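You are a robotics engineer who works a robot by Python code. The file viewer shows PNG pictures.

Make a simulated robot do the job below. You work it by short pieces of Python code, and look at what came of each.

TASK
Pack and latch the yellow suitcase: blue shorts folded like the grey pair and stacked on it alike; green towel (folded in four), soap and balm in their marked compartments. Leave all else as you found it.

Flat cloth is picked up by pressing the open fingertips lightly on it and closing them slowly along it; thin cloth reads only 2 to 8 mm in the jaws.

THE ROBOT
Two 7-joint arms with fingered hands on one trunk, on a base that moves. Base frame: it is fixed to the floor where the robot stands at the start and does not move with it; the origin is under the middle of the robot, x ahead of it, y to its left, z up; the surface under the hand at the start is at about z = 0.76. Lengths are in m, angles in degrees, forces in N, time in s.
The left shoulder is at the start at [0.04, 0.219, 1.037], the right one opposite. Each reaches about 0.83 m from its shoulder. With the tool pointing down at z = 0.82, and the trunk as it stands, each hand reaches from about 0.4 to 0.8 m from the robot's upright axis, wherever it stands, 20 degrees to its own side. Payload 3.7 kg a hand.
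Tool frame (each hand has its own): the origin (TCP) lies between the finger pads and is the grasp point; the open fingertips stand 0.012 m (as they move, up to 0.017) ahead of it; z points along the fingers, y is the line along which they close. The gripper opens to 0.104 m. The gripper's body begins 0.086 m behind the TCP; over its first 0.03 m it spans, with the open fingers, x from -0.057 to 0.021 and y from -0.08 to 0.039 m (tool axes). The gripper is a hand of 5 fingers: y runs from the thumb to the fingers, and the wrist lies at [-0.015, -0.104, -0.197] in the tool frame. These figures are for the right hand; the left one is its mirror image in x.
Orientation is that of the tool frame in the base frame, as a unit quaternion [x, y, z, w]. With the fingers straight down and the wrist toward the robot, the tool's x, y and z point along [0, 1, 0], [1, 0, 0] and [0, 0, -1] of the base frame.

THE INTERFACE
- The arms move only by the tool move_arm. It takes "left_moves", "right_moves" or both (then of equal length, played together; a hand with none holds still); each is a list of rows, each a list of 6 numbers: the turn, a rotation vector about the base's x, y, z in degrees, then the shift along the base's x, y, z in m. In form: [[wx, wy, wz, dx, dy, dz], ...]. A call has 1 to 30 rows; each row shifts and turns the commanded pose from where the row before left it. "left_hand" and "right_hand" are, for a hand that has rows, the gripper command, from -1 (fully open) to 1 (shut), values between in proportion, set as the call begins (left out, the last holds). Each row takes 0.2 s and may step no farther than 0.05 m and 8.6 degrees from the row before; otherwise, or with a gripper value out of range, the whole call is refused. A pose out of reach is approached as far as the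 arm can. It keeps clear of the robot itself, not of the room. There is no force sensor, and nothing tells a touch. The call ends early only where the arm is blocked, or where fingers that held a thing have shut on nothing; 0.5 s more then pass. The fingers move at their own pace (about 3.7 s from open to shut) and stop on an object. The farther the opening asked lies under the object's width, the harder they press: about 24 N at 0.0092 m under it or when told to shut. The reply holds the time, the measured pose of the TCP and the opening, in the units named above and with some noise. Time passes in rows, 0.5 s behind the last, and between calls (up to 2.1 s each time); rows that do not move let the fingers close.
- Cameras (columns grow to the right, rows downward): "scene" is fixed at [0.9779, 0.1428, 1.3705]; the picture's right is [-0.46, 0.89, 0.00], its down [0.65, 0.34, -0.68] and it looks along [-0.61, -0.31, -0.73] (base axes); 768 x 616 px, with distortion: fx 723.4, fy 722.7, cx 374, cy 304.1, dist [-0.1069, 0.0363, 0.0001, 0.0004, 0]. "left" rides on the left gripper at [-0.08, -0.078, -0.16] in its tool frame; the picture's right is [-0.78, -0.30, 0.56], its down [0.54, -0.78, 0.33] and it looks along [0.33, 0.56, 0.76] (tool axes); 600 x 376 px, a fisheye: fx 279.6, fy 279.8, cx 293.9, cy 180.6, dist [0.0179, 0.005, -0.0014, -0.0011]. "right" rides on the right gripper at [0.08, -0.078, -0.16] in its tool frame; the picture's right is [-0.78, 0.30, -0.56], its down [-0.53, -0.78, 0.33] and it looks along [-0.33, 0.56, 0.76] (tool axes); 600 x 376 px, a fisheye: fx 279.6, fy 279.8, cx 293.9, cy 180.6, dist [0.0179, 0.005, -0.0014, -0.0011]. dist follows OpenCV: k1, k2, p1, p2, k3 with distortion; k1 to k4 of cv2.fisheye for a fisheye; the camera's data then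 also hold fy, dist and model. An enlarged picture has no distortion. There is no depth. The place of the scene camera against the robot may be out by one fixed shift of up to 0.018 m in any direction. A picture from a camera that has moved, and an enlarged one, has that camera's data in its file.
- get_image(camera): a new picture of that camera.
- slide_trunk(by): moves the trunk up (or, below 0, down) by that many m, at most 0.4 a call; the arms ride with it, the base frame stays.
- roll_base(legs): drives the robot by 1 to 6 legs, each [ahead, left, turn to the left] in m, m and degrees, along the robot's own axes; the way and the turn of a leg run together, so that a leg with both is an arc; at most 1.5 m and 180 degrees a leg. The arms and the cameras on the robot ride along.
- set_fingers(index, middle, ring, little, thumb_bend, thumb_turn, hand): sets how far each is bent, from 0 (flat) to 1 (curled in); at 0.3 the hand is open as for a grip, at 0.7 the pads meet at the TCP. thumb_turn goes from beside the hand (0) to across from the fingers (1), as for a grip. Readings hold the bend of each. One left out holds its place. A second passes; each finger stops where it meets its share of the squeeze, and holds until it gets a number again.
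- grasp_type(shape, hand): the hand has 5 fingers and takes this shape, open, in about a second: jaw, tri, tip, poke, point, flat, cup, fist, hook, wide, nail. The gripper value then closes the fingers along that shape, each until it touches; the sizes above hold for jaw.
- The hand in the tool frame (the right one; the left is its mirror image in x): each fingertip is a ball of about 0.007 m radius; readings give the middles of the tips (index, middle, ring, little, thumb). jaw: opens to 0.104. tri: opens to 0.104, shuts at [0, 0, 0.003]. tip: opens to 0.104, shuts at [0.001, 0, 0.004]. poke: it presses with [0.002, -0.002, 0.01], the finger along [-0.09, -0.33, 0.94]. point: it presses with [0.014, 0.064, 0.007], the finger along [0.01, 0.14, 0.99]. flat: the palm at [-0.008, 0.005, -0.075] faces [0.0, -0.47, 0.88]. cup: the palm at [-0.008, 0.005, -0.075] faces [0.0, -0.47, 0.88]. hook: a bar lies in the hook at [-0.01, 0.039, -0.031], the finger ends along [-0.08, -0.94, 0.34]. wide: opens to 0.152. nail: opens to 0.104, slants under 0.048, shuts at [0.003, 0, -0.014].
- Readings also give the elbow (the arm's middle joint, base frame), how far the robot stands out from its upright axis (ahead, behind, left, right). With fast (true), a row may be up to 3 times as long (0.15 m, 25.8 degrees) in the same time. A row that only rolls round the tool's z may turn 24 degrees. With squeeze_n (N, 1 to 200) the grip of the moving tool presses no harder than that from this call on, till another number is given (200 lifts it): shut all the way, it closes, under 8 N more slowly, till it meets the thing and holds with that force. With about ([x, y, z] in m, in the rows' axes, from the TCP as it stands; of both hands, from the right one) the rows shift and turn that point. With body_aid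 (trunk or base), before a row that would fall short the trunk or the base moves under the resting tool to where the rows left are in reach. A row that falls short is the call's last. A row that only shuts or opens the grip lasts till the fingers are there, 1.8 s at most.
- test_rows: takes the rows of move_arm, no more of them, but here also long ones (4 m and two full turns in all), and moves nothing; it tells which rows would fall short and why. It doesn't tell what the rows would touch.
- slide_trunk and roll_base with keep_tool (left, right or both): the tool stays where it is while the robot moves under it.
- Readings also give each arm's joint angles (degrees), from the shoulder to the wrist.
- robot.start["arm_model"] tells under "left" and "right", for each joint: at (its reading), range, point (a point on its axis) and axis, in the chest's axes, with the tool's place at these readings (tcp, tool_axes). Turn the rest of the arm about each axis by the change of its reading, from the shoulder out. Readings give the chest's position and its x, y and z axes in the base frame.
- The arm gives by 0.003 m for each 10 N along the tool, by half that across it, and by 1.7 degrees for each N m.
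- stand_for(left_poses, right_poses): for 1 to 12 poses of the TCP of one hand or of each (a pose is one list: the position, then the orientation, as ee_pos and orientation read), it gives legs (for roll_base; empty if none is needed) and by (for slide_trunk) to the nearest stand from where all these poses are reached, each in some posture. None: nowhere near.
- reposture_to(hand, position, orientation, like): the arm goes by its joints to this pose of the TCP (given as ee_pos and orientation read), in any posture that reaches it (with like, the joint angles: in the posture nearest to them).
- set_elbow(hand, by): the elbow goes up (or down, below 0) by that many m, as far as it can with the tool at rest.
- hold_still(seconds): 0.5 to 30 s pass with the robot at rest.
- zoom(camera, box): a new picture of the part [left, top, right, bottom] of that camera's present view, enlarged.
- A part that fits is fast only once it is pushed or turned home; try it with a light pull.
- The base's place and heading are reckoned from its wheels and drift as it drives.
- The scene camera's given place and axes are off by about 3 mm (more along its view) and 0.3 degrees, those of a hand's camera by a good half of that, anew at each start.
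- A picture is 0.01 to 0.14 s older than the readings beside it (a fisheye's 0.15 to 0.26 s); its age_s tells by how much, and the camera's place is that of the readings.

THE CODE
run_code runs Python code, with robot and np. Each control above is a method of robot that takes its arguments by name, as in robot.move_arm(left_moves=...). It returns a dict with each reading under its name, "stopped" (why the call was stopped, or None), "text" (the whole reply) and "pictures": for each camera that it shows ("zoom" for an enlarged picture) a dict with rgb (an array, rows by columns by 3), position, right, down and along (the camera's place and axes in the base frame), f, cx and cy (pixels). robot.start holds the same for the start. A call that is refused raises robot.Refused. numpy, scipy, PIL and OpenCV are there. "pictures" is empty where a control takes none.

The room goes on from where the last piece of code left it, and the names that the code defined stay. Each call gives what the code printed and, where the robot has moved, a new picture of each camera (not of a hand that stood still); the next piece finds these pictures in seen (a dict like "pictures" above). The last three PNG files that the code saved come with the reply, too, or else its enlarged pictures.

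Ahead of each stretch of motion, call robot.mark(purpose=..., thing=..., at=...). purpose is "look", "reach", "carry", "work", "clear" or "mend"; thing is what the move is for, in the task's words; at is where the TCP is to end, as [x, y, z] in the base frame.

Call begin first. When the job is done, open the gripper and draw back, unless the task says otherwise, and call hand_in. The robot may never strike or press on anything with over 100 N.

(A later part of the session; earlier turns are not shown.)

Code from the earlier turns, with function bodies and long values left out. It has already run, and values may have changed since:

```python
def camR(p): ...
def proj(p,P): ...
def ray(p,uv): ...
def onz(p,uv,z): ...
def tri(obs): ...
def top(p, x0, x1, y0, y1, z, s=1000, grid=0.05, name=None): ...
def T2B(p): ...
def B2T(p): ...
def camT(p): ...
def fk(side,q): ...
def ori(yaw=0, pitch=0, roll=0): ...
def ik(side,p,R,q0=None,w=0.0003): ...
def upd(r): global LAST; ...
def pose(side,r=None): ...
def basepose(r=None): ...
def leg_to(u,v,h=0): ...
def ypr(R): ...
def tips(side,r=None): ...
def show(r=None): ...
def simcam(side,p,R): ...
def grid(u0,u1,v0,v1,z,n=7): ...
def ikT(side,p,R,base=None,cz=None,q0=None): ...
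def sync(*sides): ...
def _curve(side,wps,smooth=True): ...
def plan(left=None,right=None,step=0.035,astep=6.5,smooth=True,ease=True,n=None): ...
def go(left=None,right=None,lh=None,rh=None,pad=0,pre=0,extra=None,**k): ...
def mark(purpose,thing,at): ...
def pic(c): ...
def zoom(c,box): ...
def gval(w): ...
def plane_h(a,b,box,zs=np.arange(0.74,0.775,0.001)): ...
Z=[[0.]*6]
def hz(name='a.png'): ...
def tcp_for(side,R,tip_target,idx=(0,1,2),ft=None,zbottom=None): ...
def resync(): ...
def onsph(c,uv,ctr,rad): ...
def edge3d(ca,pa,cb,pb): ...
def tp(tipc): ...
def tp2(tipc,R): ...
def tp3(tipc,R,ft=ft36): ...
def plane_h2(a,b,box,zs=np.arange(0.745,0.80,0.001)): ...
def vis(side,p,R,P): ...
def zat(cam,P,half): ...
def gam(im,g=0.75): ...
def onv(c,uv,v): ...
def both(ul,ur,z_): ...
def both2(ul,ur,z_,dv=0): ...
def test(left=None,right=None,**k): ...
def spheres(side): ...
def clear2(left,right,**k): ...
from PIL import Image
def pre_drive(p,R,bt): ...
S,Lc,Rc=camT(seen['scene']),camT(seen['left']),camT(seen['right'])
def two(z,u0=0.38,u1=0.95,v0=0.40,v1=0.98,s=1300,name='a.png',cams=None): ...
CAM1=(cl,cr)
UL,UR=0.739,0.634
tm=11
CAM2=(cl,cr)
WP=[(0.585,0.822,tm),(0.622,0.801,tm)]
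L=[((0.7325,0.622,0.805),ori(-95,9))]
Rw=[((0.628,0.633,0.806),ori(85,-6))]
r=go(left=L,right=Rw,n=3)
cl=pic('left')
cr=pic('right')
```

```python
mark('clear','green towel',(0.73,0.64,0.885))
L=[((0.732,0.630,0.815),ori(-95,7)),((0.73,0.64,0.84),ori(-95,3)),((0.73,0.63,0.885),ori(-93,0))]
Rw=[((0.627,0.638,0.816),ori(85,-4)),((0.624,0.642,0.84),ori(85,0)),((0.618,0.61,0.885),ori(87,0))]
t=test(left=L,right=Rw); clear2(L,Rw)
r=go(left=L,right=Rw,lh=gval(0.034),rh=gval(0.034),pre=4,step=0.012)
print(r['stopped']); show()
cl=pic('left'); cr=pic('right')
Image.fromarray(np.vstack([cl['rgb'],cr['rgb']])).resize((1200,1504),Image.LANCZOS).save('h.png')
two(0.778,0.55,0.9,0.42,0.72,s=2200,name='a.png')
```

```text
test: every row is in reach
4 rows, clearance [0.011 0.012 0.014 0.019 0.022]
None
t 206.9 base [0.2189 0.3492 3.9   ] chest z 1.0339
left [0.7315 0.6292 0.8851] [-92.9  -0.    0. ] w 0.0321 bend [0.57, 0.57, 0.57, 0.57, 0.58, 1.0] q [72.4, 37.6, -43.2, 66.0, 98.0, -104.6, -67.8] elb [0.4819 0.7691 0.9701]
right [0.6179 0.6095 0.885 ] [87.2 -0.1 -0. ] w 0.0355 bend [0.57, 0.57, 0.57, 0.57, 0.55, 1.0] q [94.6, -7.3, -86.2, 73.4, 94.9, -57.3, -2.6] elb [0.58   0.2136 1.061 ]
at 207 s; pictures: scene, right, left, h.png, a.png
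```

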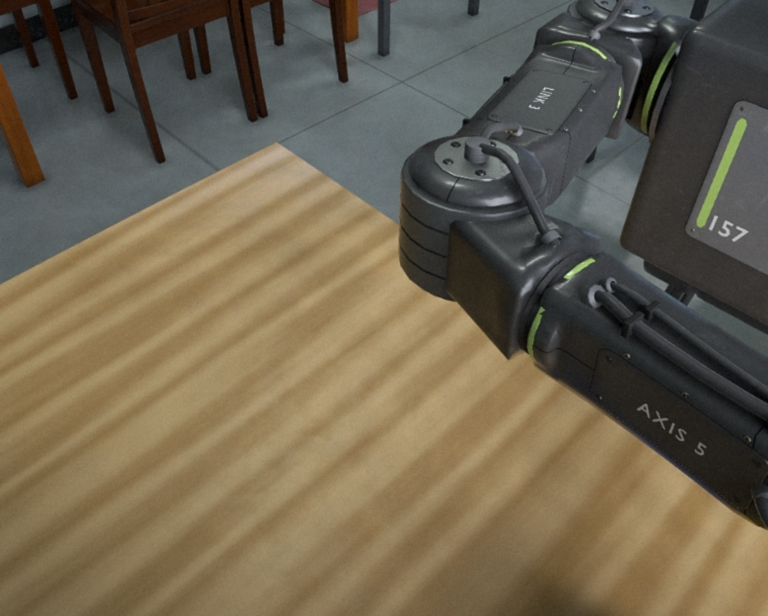

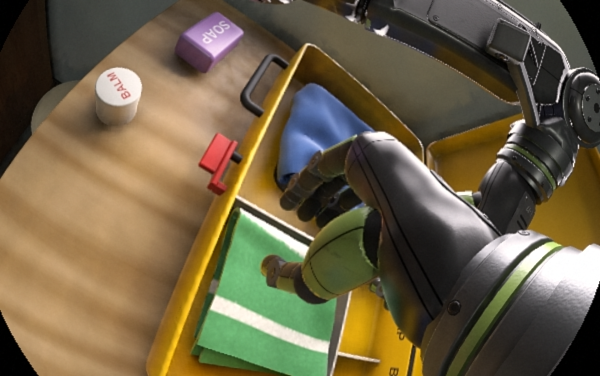

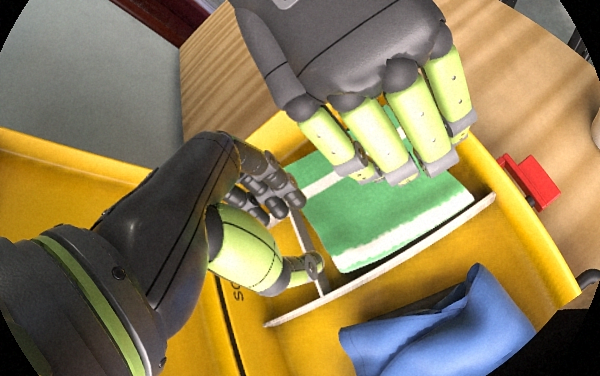

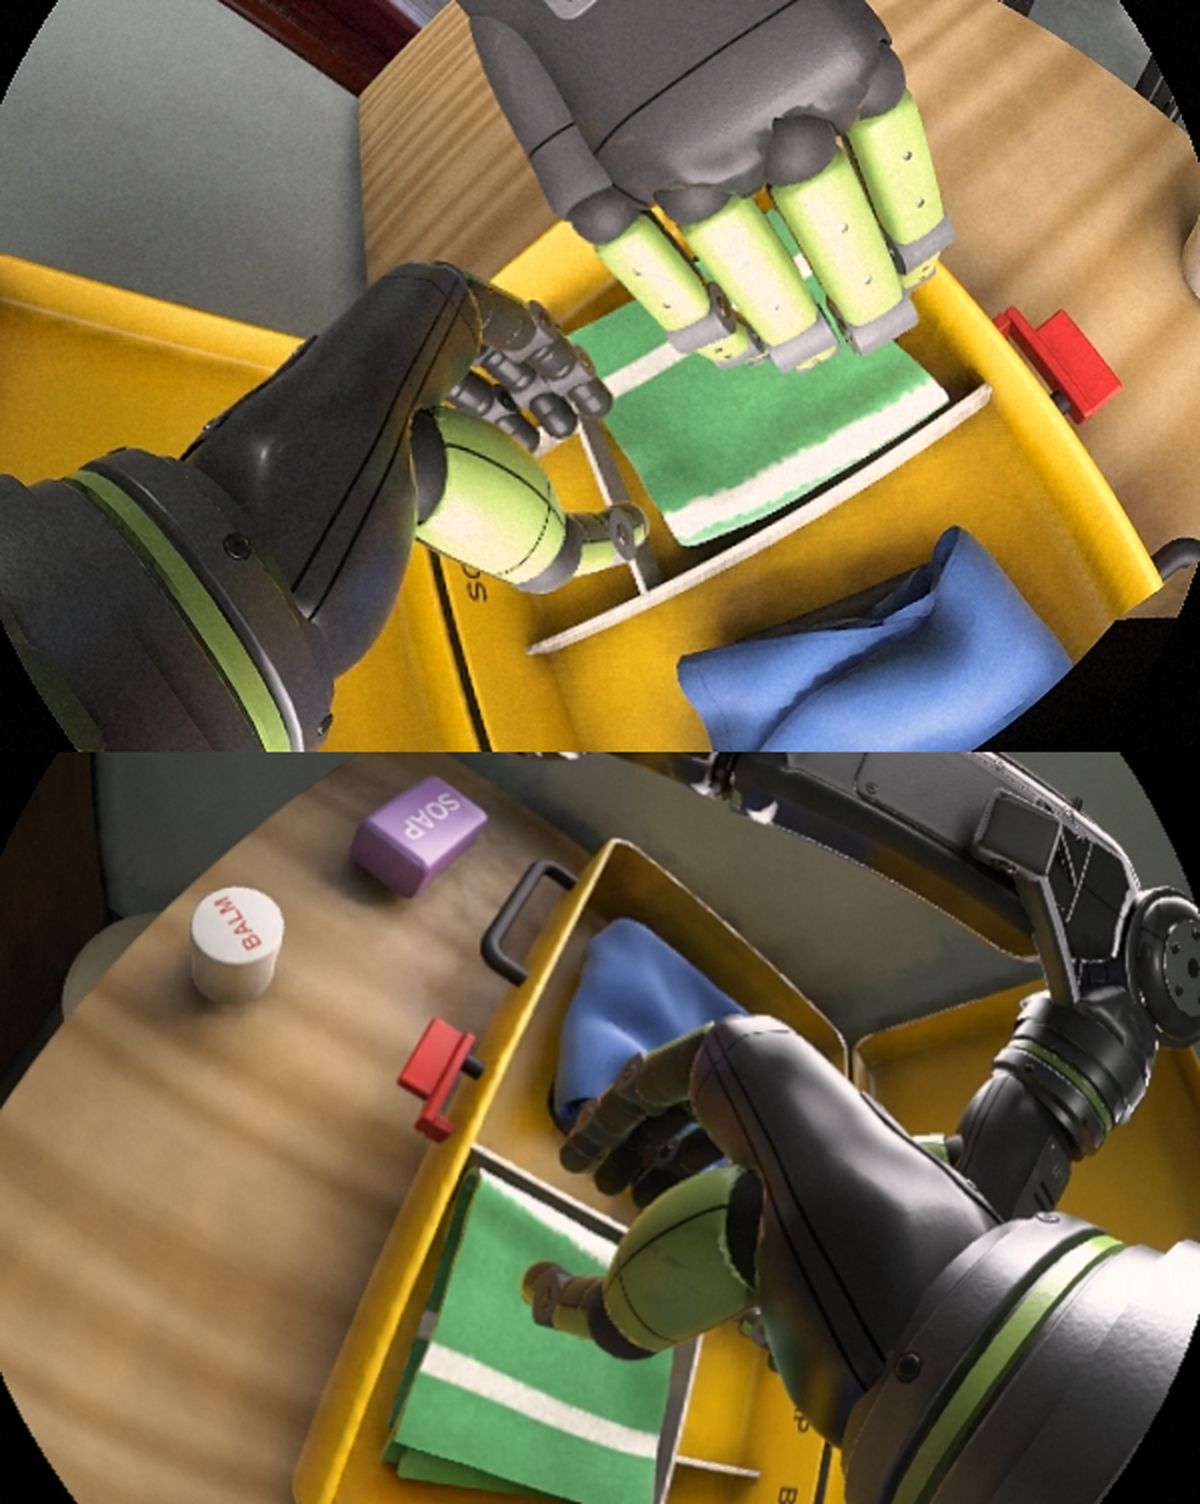

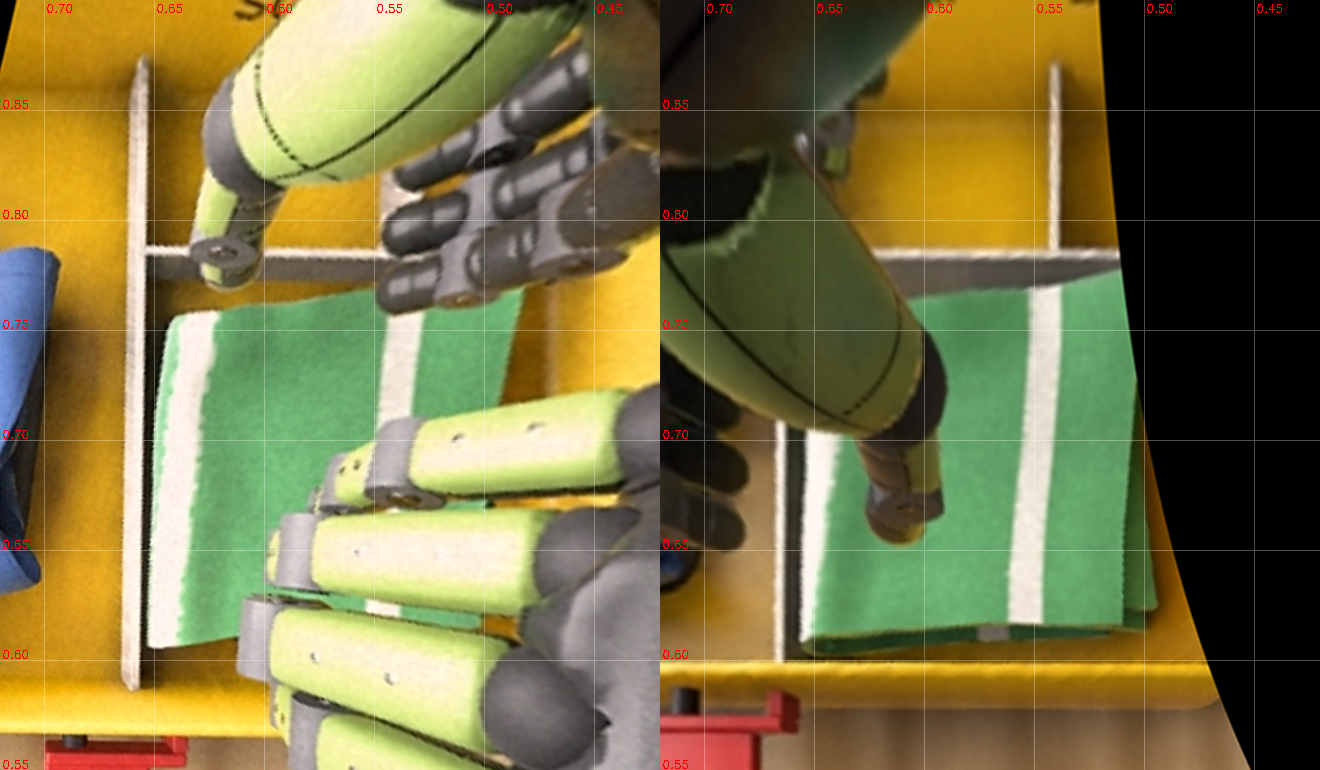

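```python
CAM3=(cl,cr)
zs=zoom('right',[165,0,255,90]); zb=zoom('right',[75,55,165,145]); zl=zoom('right',[180,120,260,200])
im=Image.new('RGB',(1800,600))
for i,z in enumerate((zs,zb,zl)): im.paste(Image.fromarray(z['rgb']).resize((600,600)),(600*i,0))
im.save('z.png'); print(zs['rgb'].shape)
def multi(cams,z,u0,u1,v0,v1,s,name,grid=0.01):
    import os
    ims=[]
    for c in cams:
        top(c,u0,u1,v0,v1,z,s=s,grid=grid,name='_t.png'); ims.append(np.array(Image.open('_t.png').convert('RGB')))
    os.remove('_t.png'); Image.fromarray(np.hstack(ims)).save(name)
multi([CAM1[1],zs],0.797,0.40,0.54,0.76,0.94,4500,'a.png',grid=0.02)
multi([CAM1[1],CAM2[1],zb],0.805,0.38,0.49,0.64,0.76,4500,'b.png',grid=0.02)
```

```text
(600, 600, 3)
at 207 s; pictures: z.png, a.png, b.png
```

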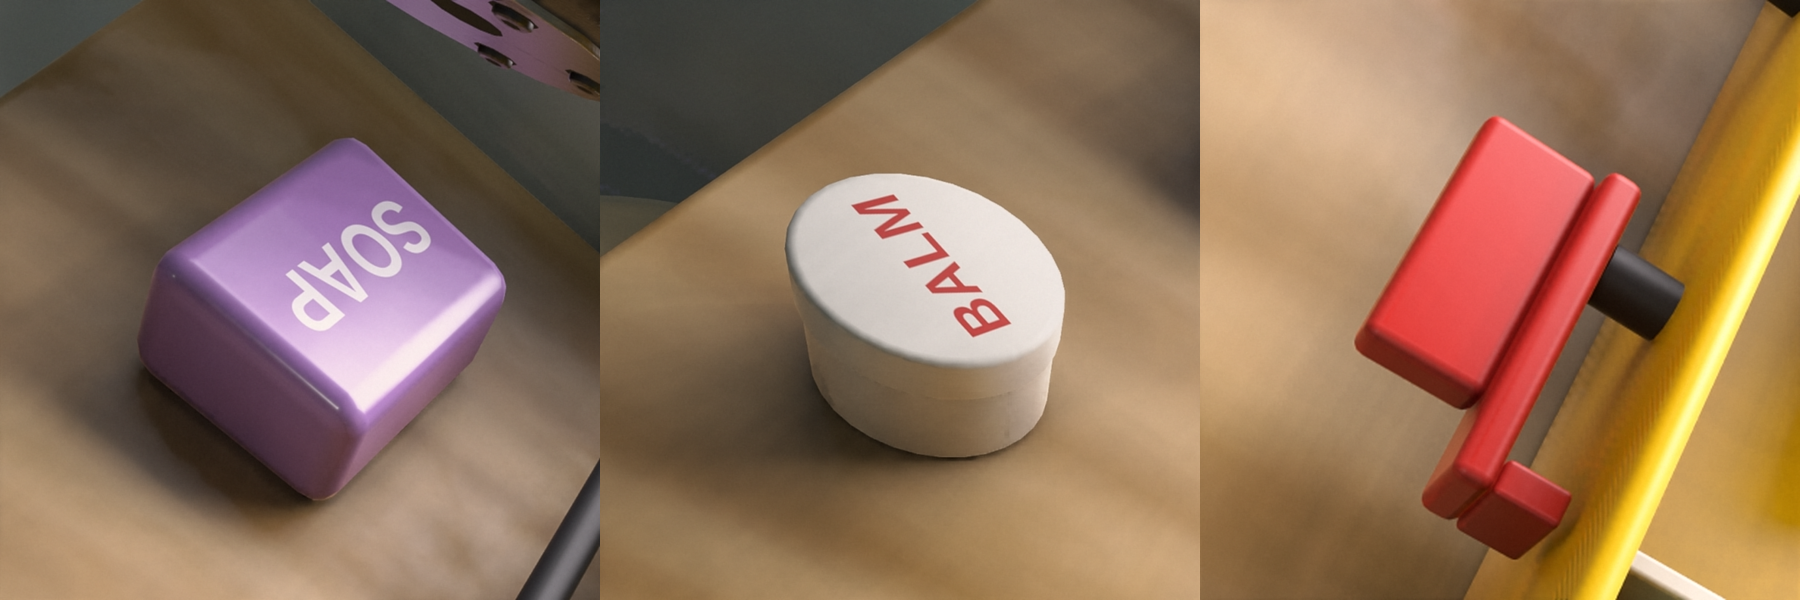

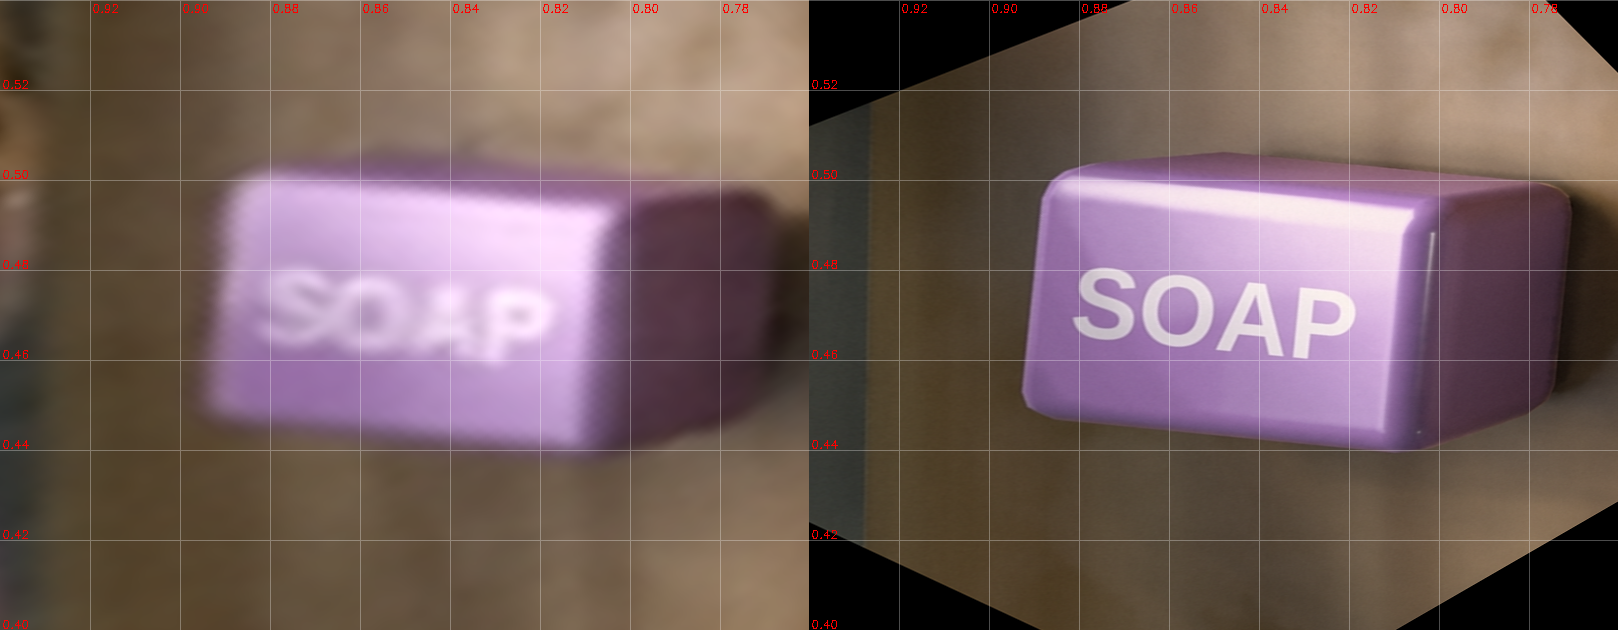

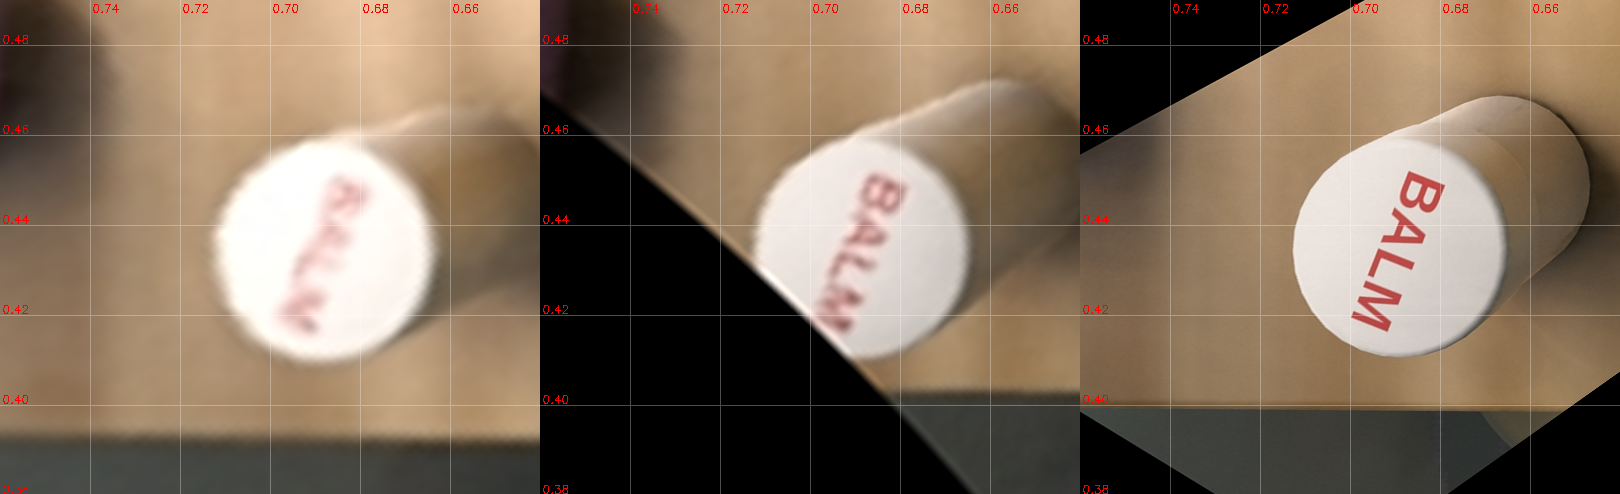

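```python
def rep(side,p,R,lab,base=None,q0=None):
    o=ikT(side,np.array(p),R,base=base,q0=q0); print(lab,side,o[0],o[1],o[2],'elb',np.round(o[3][3],2),'wr',np.round(o[3][5],2))
    return o
rep('left',(0.471,0.847,0.79),ori(-95),'soap -95')
rep('left',(0.815,0.60,0.805),ori(-90),'place -90')
q0=[60,40,-40,90,60,-60,40]
rep('left',(0.471,0.847,0.79),ori(85),'soap 85',q0=q0)
rep('left',(0.818,0.60,0.805),ori(90),'place 90',q0=q0)
rep('left',(0.435,0.689,0.795),ori(-30),'balm -30')
rep('left',(0.435,0.689,0.795),ori(0),'balm 0')
rep('left',(0.812,0.508,0.805),ori(90),'bplace 90',q0=q0)
rep('left',(0.812,0.508,0.805),ori(0),'bplace 0',q0=q0)
for y in (60,90,120):
    rep('right',(0.435,0.689,0.795),ori(y),'balm %d'%y)
    rep('right',(0.812,0.508,0.805),ori(y),'bplace %d'%y)
```

```text
soap -95 left [  58.   96.  -70.   91.  129.  -89. -108.] 0.0 0.0 elb [0.21 0.89 1.05] wr [0.5  0.95 0.99]
place -90 left [ 79.  19. -50.  26.  90. -95. -88.] 0.0 0.0 elb [0.54 0.68 0.99] wr [0.83 0.7  1.  ]
soap 85 left [ 48. 100. -63. 135.  52. -94. 122.] 0.0 0.0 elb [0.2  0.88 1.06] wr [0.45 0.74 0.99]
place 90 left [  80.   12.  -75.   52.   41. -113.  116.] 0.0 0.0 elb [0.55 0.64 0.99] wr [0.8 0.5 1. ]
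balm -30 left [ 19. 128. -59. 142. 145.  -9. -62.] 0.0088 2.8 elb [0.18 0.83 1.21] wr [0.36 0.77 0.99]
balm 0 left [ 156.  145. -131.  142.   70.  -98.    4.] 0.0334 10.5 elb [0.14 0.76 0.8 ] wr [0.36 0.77 0.99]
bplace 90 left [  84.    0.  -83.   44.   50. -113.  123.] 0.0 0.0 elb [0.56 0.58 1.  ] wr [0.8 0.4 1. ]
bplace 0 left [ 66.  27. -59.  88.  40. -81.  45.] 0.0 0.0 elb [0.5  0.72 0.92] wr [0.71 0.52 1.  ]
balm 60 right [ 72. -21. -90.  94.  42. -71.  61.] 0.0225 6.8 elb [0.54 0.28 0.95] wr [0.42 0.55 0.98]
bplace 60 right [ 86.  -2. -90.  49.  92. -51.  -7.] 0.0 0.0 elb [0.59 0.18 1.01] wr [0.77 0.41 1.  ]
balm 90 right [ 77. -21. -90.  87.  63. -57.  25.] 0.0109 3.1 elb [0.54 0.28 0.97] wr [0.46 0.56 0.99]
bplace 90 right [ 86. -18. -84.   8. 116. -70. -67.] 0.0028 0.9 elb [0.56 0.27 1.02] wr [0.82 0.4  1.  ]
balm 120 right [ 79. -21. -90.  78.  91. -52. -21.] 0.0156 4.4 elb [0.55 0.28 0.98] wr [0.5  0.57 0.98]
bplace 120 right [ 86. -18. -82.   8. 118. -80. -93.] 0.0271 8.6 elb [0.56 0.27 1.02] wr [0.82 0.4  1.  ]
at 207 s; pictures: none, as the robot has not moved
```

```python
z=zoom('right',[20,0,180,160]); Image.fromarray(gam(z['rgb'],0.45)).save('z.png')
im=np.vstack([gam(CAM1[1]['rgb'],0.5),gam(CAM2[1]['rgb'],0.5)]); Image.fromarray(im).resize((1200,1504),Image.LANCZOS).save('h.png')
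q0=[60,40,-40,90,60,-60,40]
for ro in (0,-10,-20):
    rep('left',(0.471,0.847,0.79),ori(85,0,ro),'soap 85 %d'%ro,q0=q0)
    rep('left',(0.818,0.60,0.805),ori(90,0,ro),'place 90 %d'%ro,q0=q0)
rep('left',(0.471,0.847,0.79),ori(-5),'soap -5')
rep('left',(0.813,0.60,0.813),ori(0,15),'place 0')
rep('left',(0.435,0.689,0.795),ori(-70),'balm -70')
rep('left',(0.435,0.689,0.795),ori(-90),'balm -90')
rep('left',(0.81,0.509,0.807),ori(45),'bplace 45',q0=q0)
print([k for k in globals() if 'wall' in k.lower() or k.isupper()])
```

```text
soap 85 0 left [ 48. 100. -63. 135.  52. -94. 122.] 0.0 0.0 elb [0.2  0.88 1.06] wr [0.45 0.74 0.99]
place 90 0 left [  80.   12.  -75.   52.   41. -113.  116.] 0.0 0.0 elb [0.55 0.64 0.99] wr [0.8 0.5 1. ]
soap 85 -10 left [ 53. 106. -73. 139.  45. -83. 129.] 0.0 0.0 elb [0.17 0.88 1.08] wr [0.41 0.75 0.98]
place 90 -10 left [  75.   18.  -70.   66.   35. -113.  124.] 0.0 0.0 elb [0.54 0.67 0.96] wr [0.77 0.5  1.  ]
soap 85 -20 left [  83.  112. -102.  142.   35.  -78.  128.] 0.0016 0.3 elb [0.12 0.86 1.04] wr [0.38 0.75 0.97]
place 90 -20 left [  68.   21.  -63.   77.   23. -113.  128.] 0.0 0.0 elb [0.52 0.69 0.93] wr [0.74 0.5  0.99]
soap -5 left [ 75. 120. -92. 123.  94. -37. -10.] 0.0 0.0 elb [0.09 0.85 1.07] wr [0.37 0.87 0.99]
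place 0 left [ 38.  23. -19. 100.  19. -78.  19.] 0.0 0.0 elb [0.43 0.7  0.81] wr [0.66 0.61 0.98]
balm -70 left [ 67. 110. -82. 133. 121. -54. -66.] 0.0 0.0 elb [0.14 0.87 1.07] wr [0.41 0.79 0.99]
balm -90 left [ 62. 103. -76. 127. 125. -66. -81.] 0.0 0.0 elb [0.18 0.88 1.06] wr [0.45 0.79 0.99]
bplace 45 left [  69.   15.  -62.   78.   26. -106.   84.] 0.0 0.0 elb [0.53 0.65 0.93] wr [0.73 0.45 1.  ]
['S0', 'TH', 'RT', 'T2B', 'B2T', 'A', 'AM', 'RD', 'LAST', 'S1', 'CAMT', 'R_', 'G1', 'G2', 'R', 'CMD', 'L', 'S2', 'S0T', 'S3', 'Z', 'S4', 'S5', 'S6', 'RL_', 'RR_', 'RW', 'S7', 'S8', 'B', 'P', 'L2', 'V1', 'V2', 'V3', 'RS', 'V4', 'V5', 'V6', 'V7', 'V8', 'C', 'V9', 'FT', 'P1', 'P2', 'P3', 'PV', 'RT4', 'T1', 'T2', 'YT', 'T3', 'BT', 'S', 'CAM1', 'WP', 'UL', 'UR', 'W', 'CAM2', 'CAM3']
at 207 s; pictures: z.png, h.png
```

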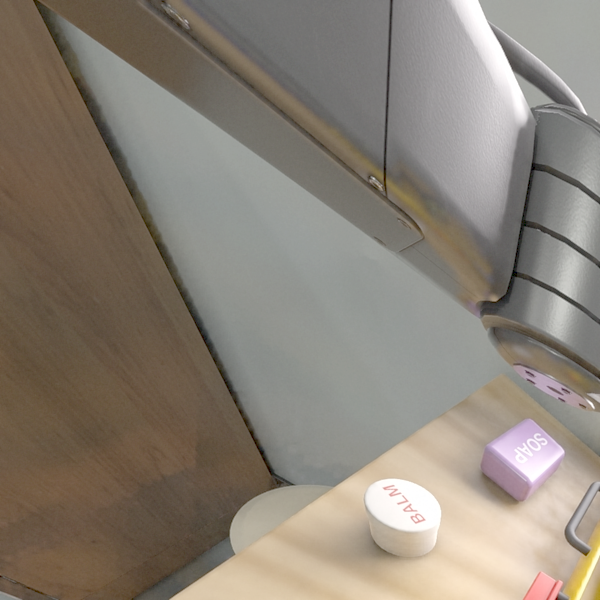

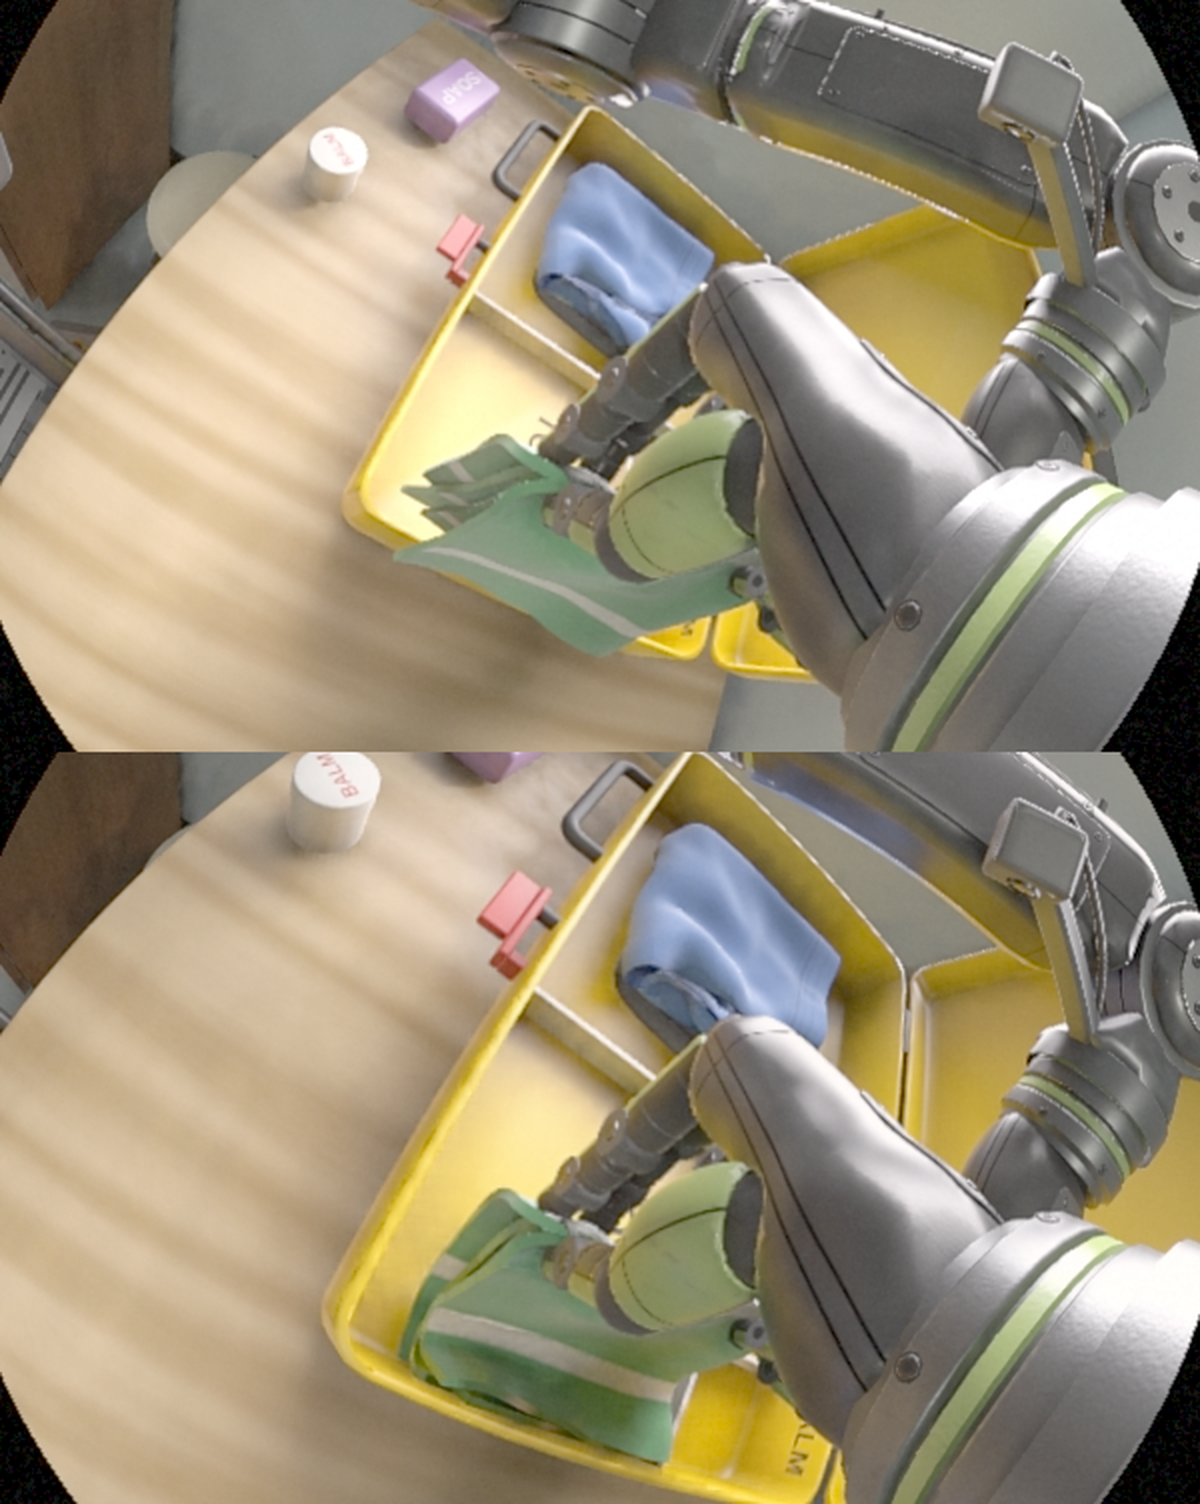

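```python
top(Rc,-0.4,0.7,0.5,1.3,0.0,s=1100,name='a.png'); top(Rc,0.3,1.0,0.6,1.2,0.76,s=1300,name='b.png')
a=np.array(Image.open('a.png').convert('RGB')); Image.fromarray(gam(a,0.55)).save('a.png')
```

```text
at 207 s; pictures: b.png, a.png
```

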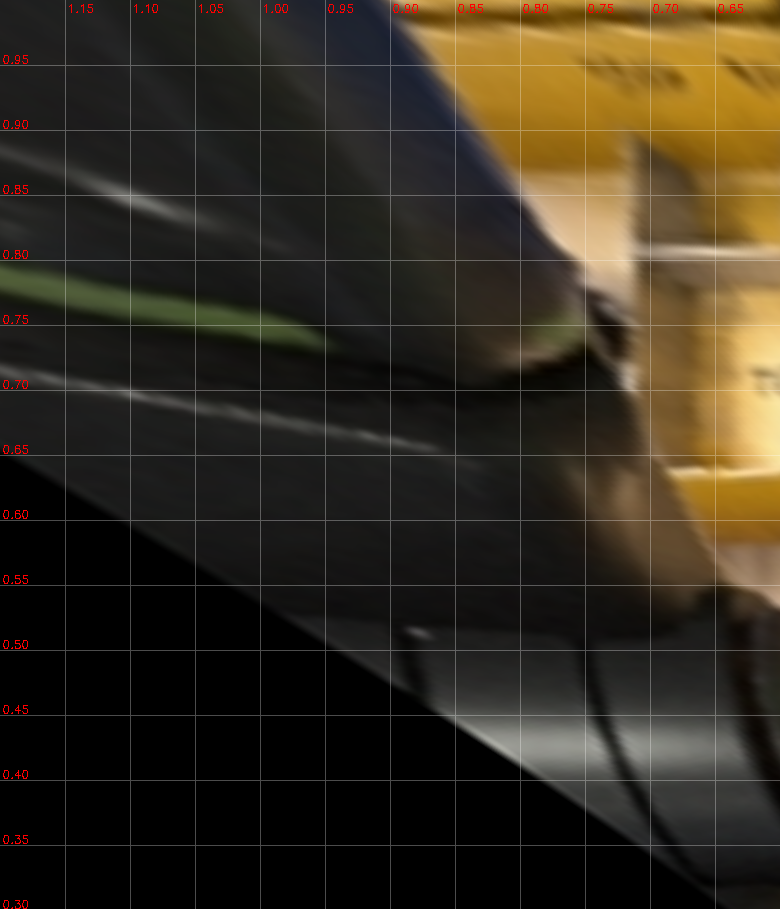

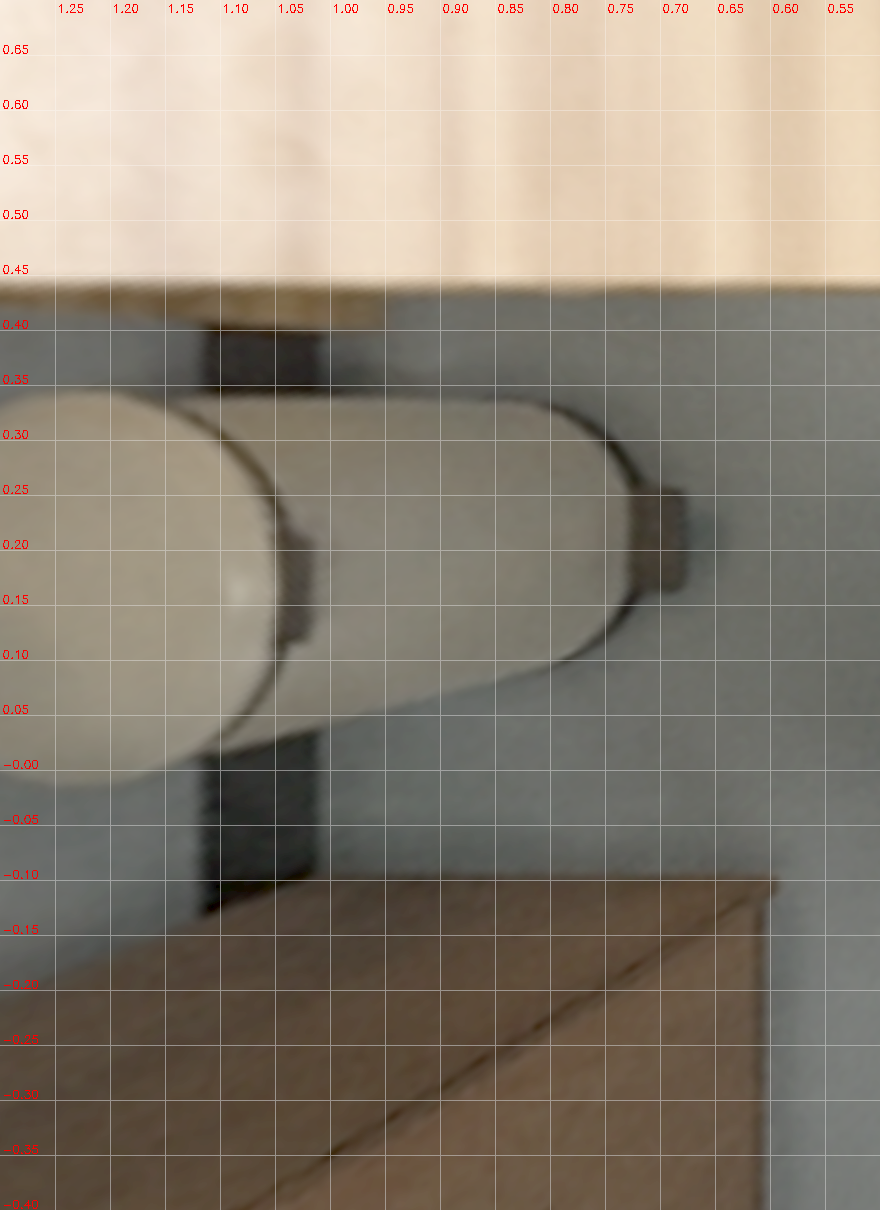

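```python
RS_=ori(85,0,-6)
L=[((0.68,0.70,0.895),ori(-45,0,0)),((0.59,0.79,0.895),ori(15,0,-2)),((0.50,0.84,0.87),ori(65,0,-5)),((0.466,0.847,0.835),RS_)]
Rw=[((0.60,0.48,0.90),ori(75,8)),((0.60,0.37,0.91),ori(62,16)),((0.61,0.30,0.915),ori(53,22)),((0.62,0.28,0.915),ori(50,25))]
t=test(left=L,right=Rw); clear2(L,Rw,astep=8)
t=test(left=L+[((0.466,0.847,0.789),RS_),((0.48,0.84,0.89),RS_),((0.70,0.68,0.90),ori(90,0,-8)),((0.815,0.60,0.87),ori(90,0,-8)),((0.817,0.60,0.805),ori(90,0,-6))],right=Rw+[Rw[-1]]*5)
```

```text
test: every row is in reach
24 rows, clearance [0.022 0.027 0.032 0.036 0.056 0.083 0.113 0.144 0.176 0.206 0.221 0.234 0.246 0.259 0.272 0.285 0.3   0.316 0.332 0.349 0.367 0.384 0.4   0.416 0.422]
test: every row is in reach
at 207 s; pictures: scene
```

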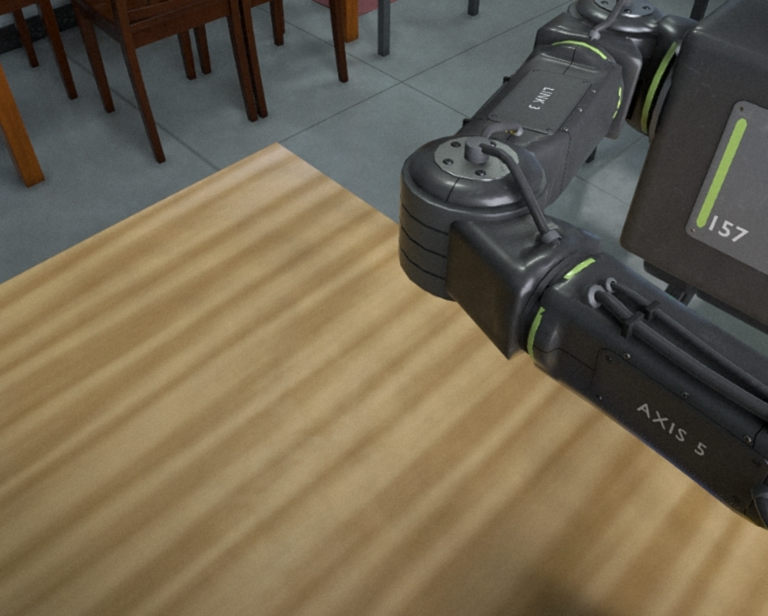

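```python
mark('reach','soap',(0.466,0.847,0.789))
r=go(left=L,right=Rw,lh=-1,rh=gval(0.06),astep=8)
print(r['stopped']); show(); print(tips('left'))
cl=pic('left'); cr=pic('right')
Image.fromarray(np.vstack([cl['rgb'],cr['rgb']])).resize((1200,1504),Image.LANCZOS).save('h.png')
multi([cl],0.797,0.38,0.56,0.76,0.94,4500,'a.png',grid=0.02)
```

```text
None
t 212.9 base [0.2189 0.3492 3.9   ] chest z 1.0344
left [0.468  0.8465 0.8342] [84.8 -0.  -5.9] w 0.0957 bend [0.31, 0.3, 0.3, 0.3, 0.34, 0.97] q [39.1, 110.3, -50.1, 139.0, 58.1, -86.0, 123.8] elb [0.172  0.868  1.1171]
right [0.6201 0.2796 0.9154] [50.  24.8 -0.2] w 0.0595 bend [0.47, 0.47, 0.47, 0.47, 0.48, 0.99] q [86.9, 68.3, -82.5, 140.8, 55.8, -41.0, 42.9] elb [ 0.4286 -0.1451  1.0311]
[[0.4793 0.9049 0.8321]
 [0.4628 0.9058 0.8293]
 [0.4454 0.9084 0.8311]
 [0.4285 0.9065 0.8488]
 [0.4624 0.7879 0.833 ]]
at 213 s; pictures: scene, right, left, h.png, a.png
```

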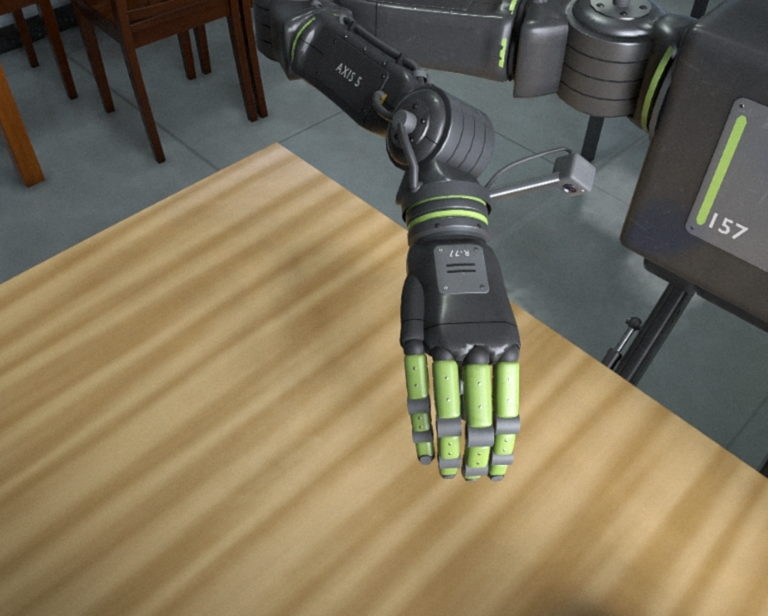

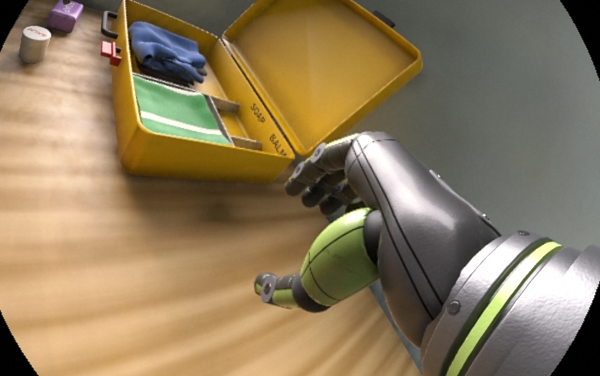

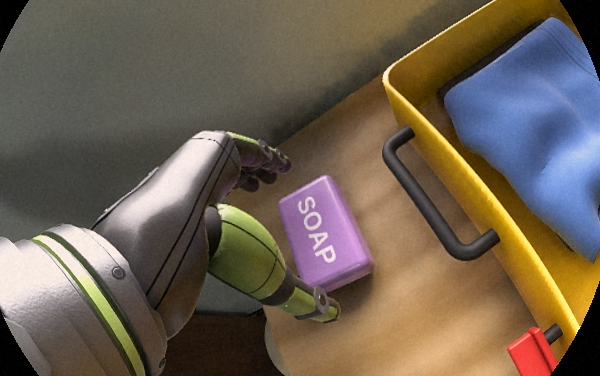

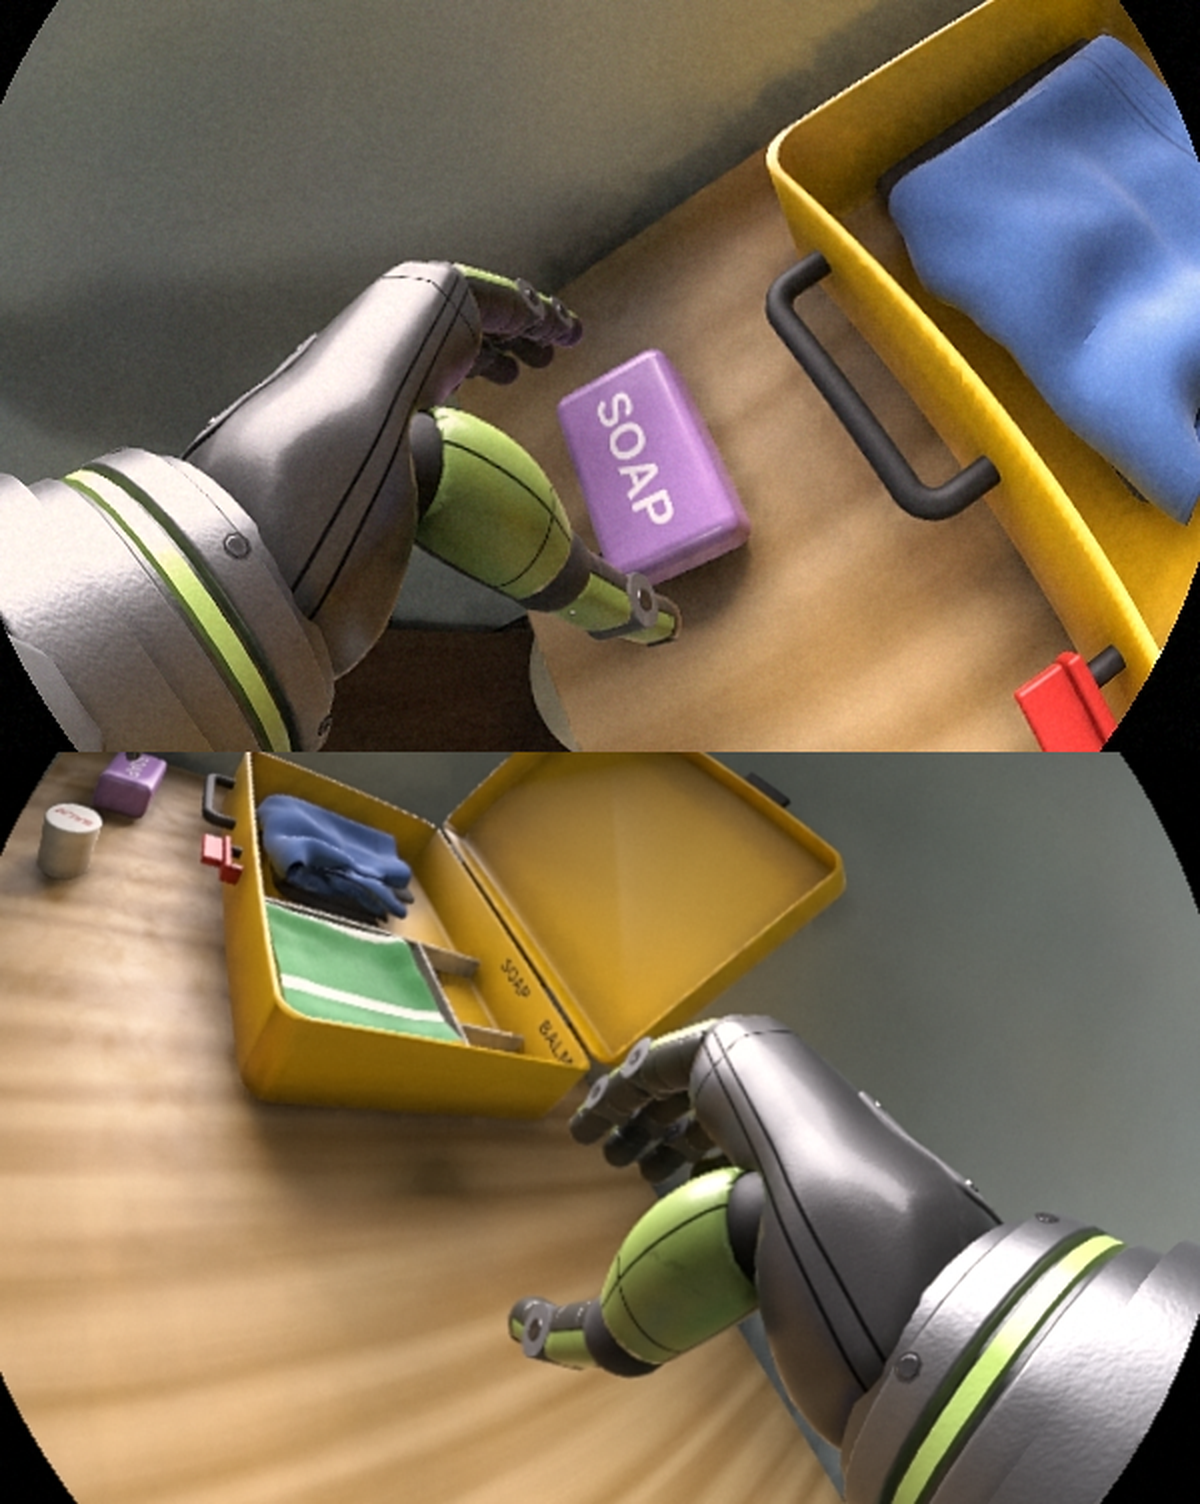

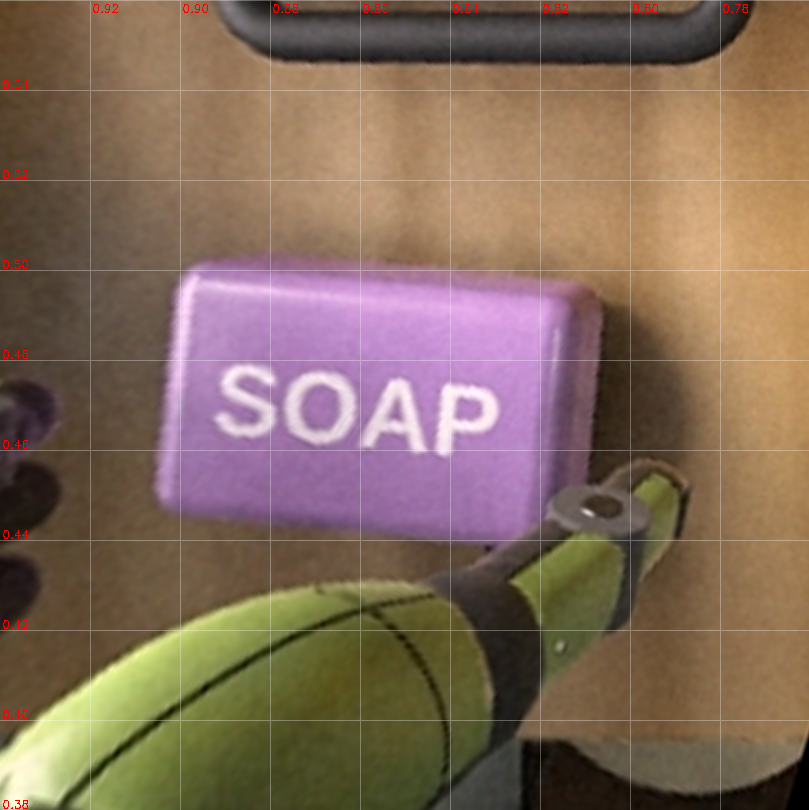

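```python
CAM4=(cl,cr)
r=go(left=[((0.467,0.8575,0.813),RS_),((0.467,0.858,0.7885),RS_)],step=0.014)
show()
r=upd(robot.move_arm(left_moves=Z,left_hand=1)); print(r['stopped']); show(); print(tips('left'))
z=zoom('left',[220,110,400,330]); Image.fromarray(z['rgb']).save('z.png')
```

```text
t 216.6 base [0.2189 0.3492 3.9   ] chest z 1.0344
left [0.4685 0.8577 0.7878] [84.8 -0.  -5.9] w 0.0957 bend [0.31, 0.3, 0.3, 0.3, 0.34, 0.97] q [35.3, 107.6, -57.3, 136.3, 49.1, -80.5, 128.1] elb [0.1851 0.8735 1.1061]
right [0.6202 0.2795 0.9153] [50.  24.8 -0.2] w 0.0595 bend [0.47, 0.47, 0.47, 0.47, 0.48, 0.99] q [86.9, 68.4, -82.5, 140.8, 55.8, -41.0, 42.9] elb [ 0.4286 -0.1451  1.0311]
None
t 218.1 base [0.2189 0.3492 3.9   ] chest z 1.0344
left [0.469  0.8575 0.7886] [84.8 -0.1 -5.9] w 0.0933 bend [0.34, 0.34, 0.35, 0.39, 0.34, 0.98] q [35.4, 107.5, -57.2, 136.2, 49.3, -80.6, 128.0] elb [0.1851 0.8735 1.1061]
right [0.6201 0.2794 0.9153] [50.  24.8 -0.2] w 0.0595 bend [0.47, 0.47, 0.47, 0.47, 0.48, 0.99] q [86.9, 68.4, -82.5, 140.8, 55.8, -41.0, 42.9] elb [ 0.4286 -0.1451  1.0311]
[[0.4803 0.9111 0.7852]
 [0.4632 0.9118 0.7834]
 [0.4465 0.9135 0.7858]
 [0.4292 0.911  0.7989]
 [0.4658 0.8056 0.7848]]
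at 218 s; pictures: scene, left, z.png
```

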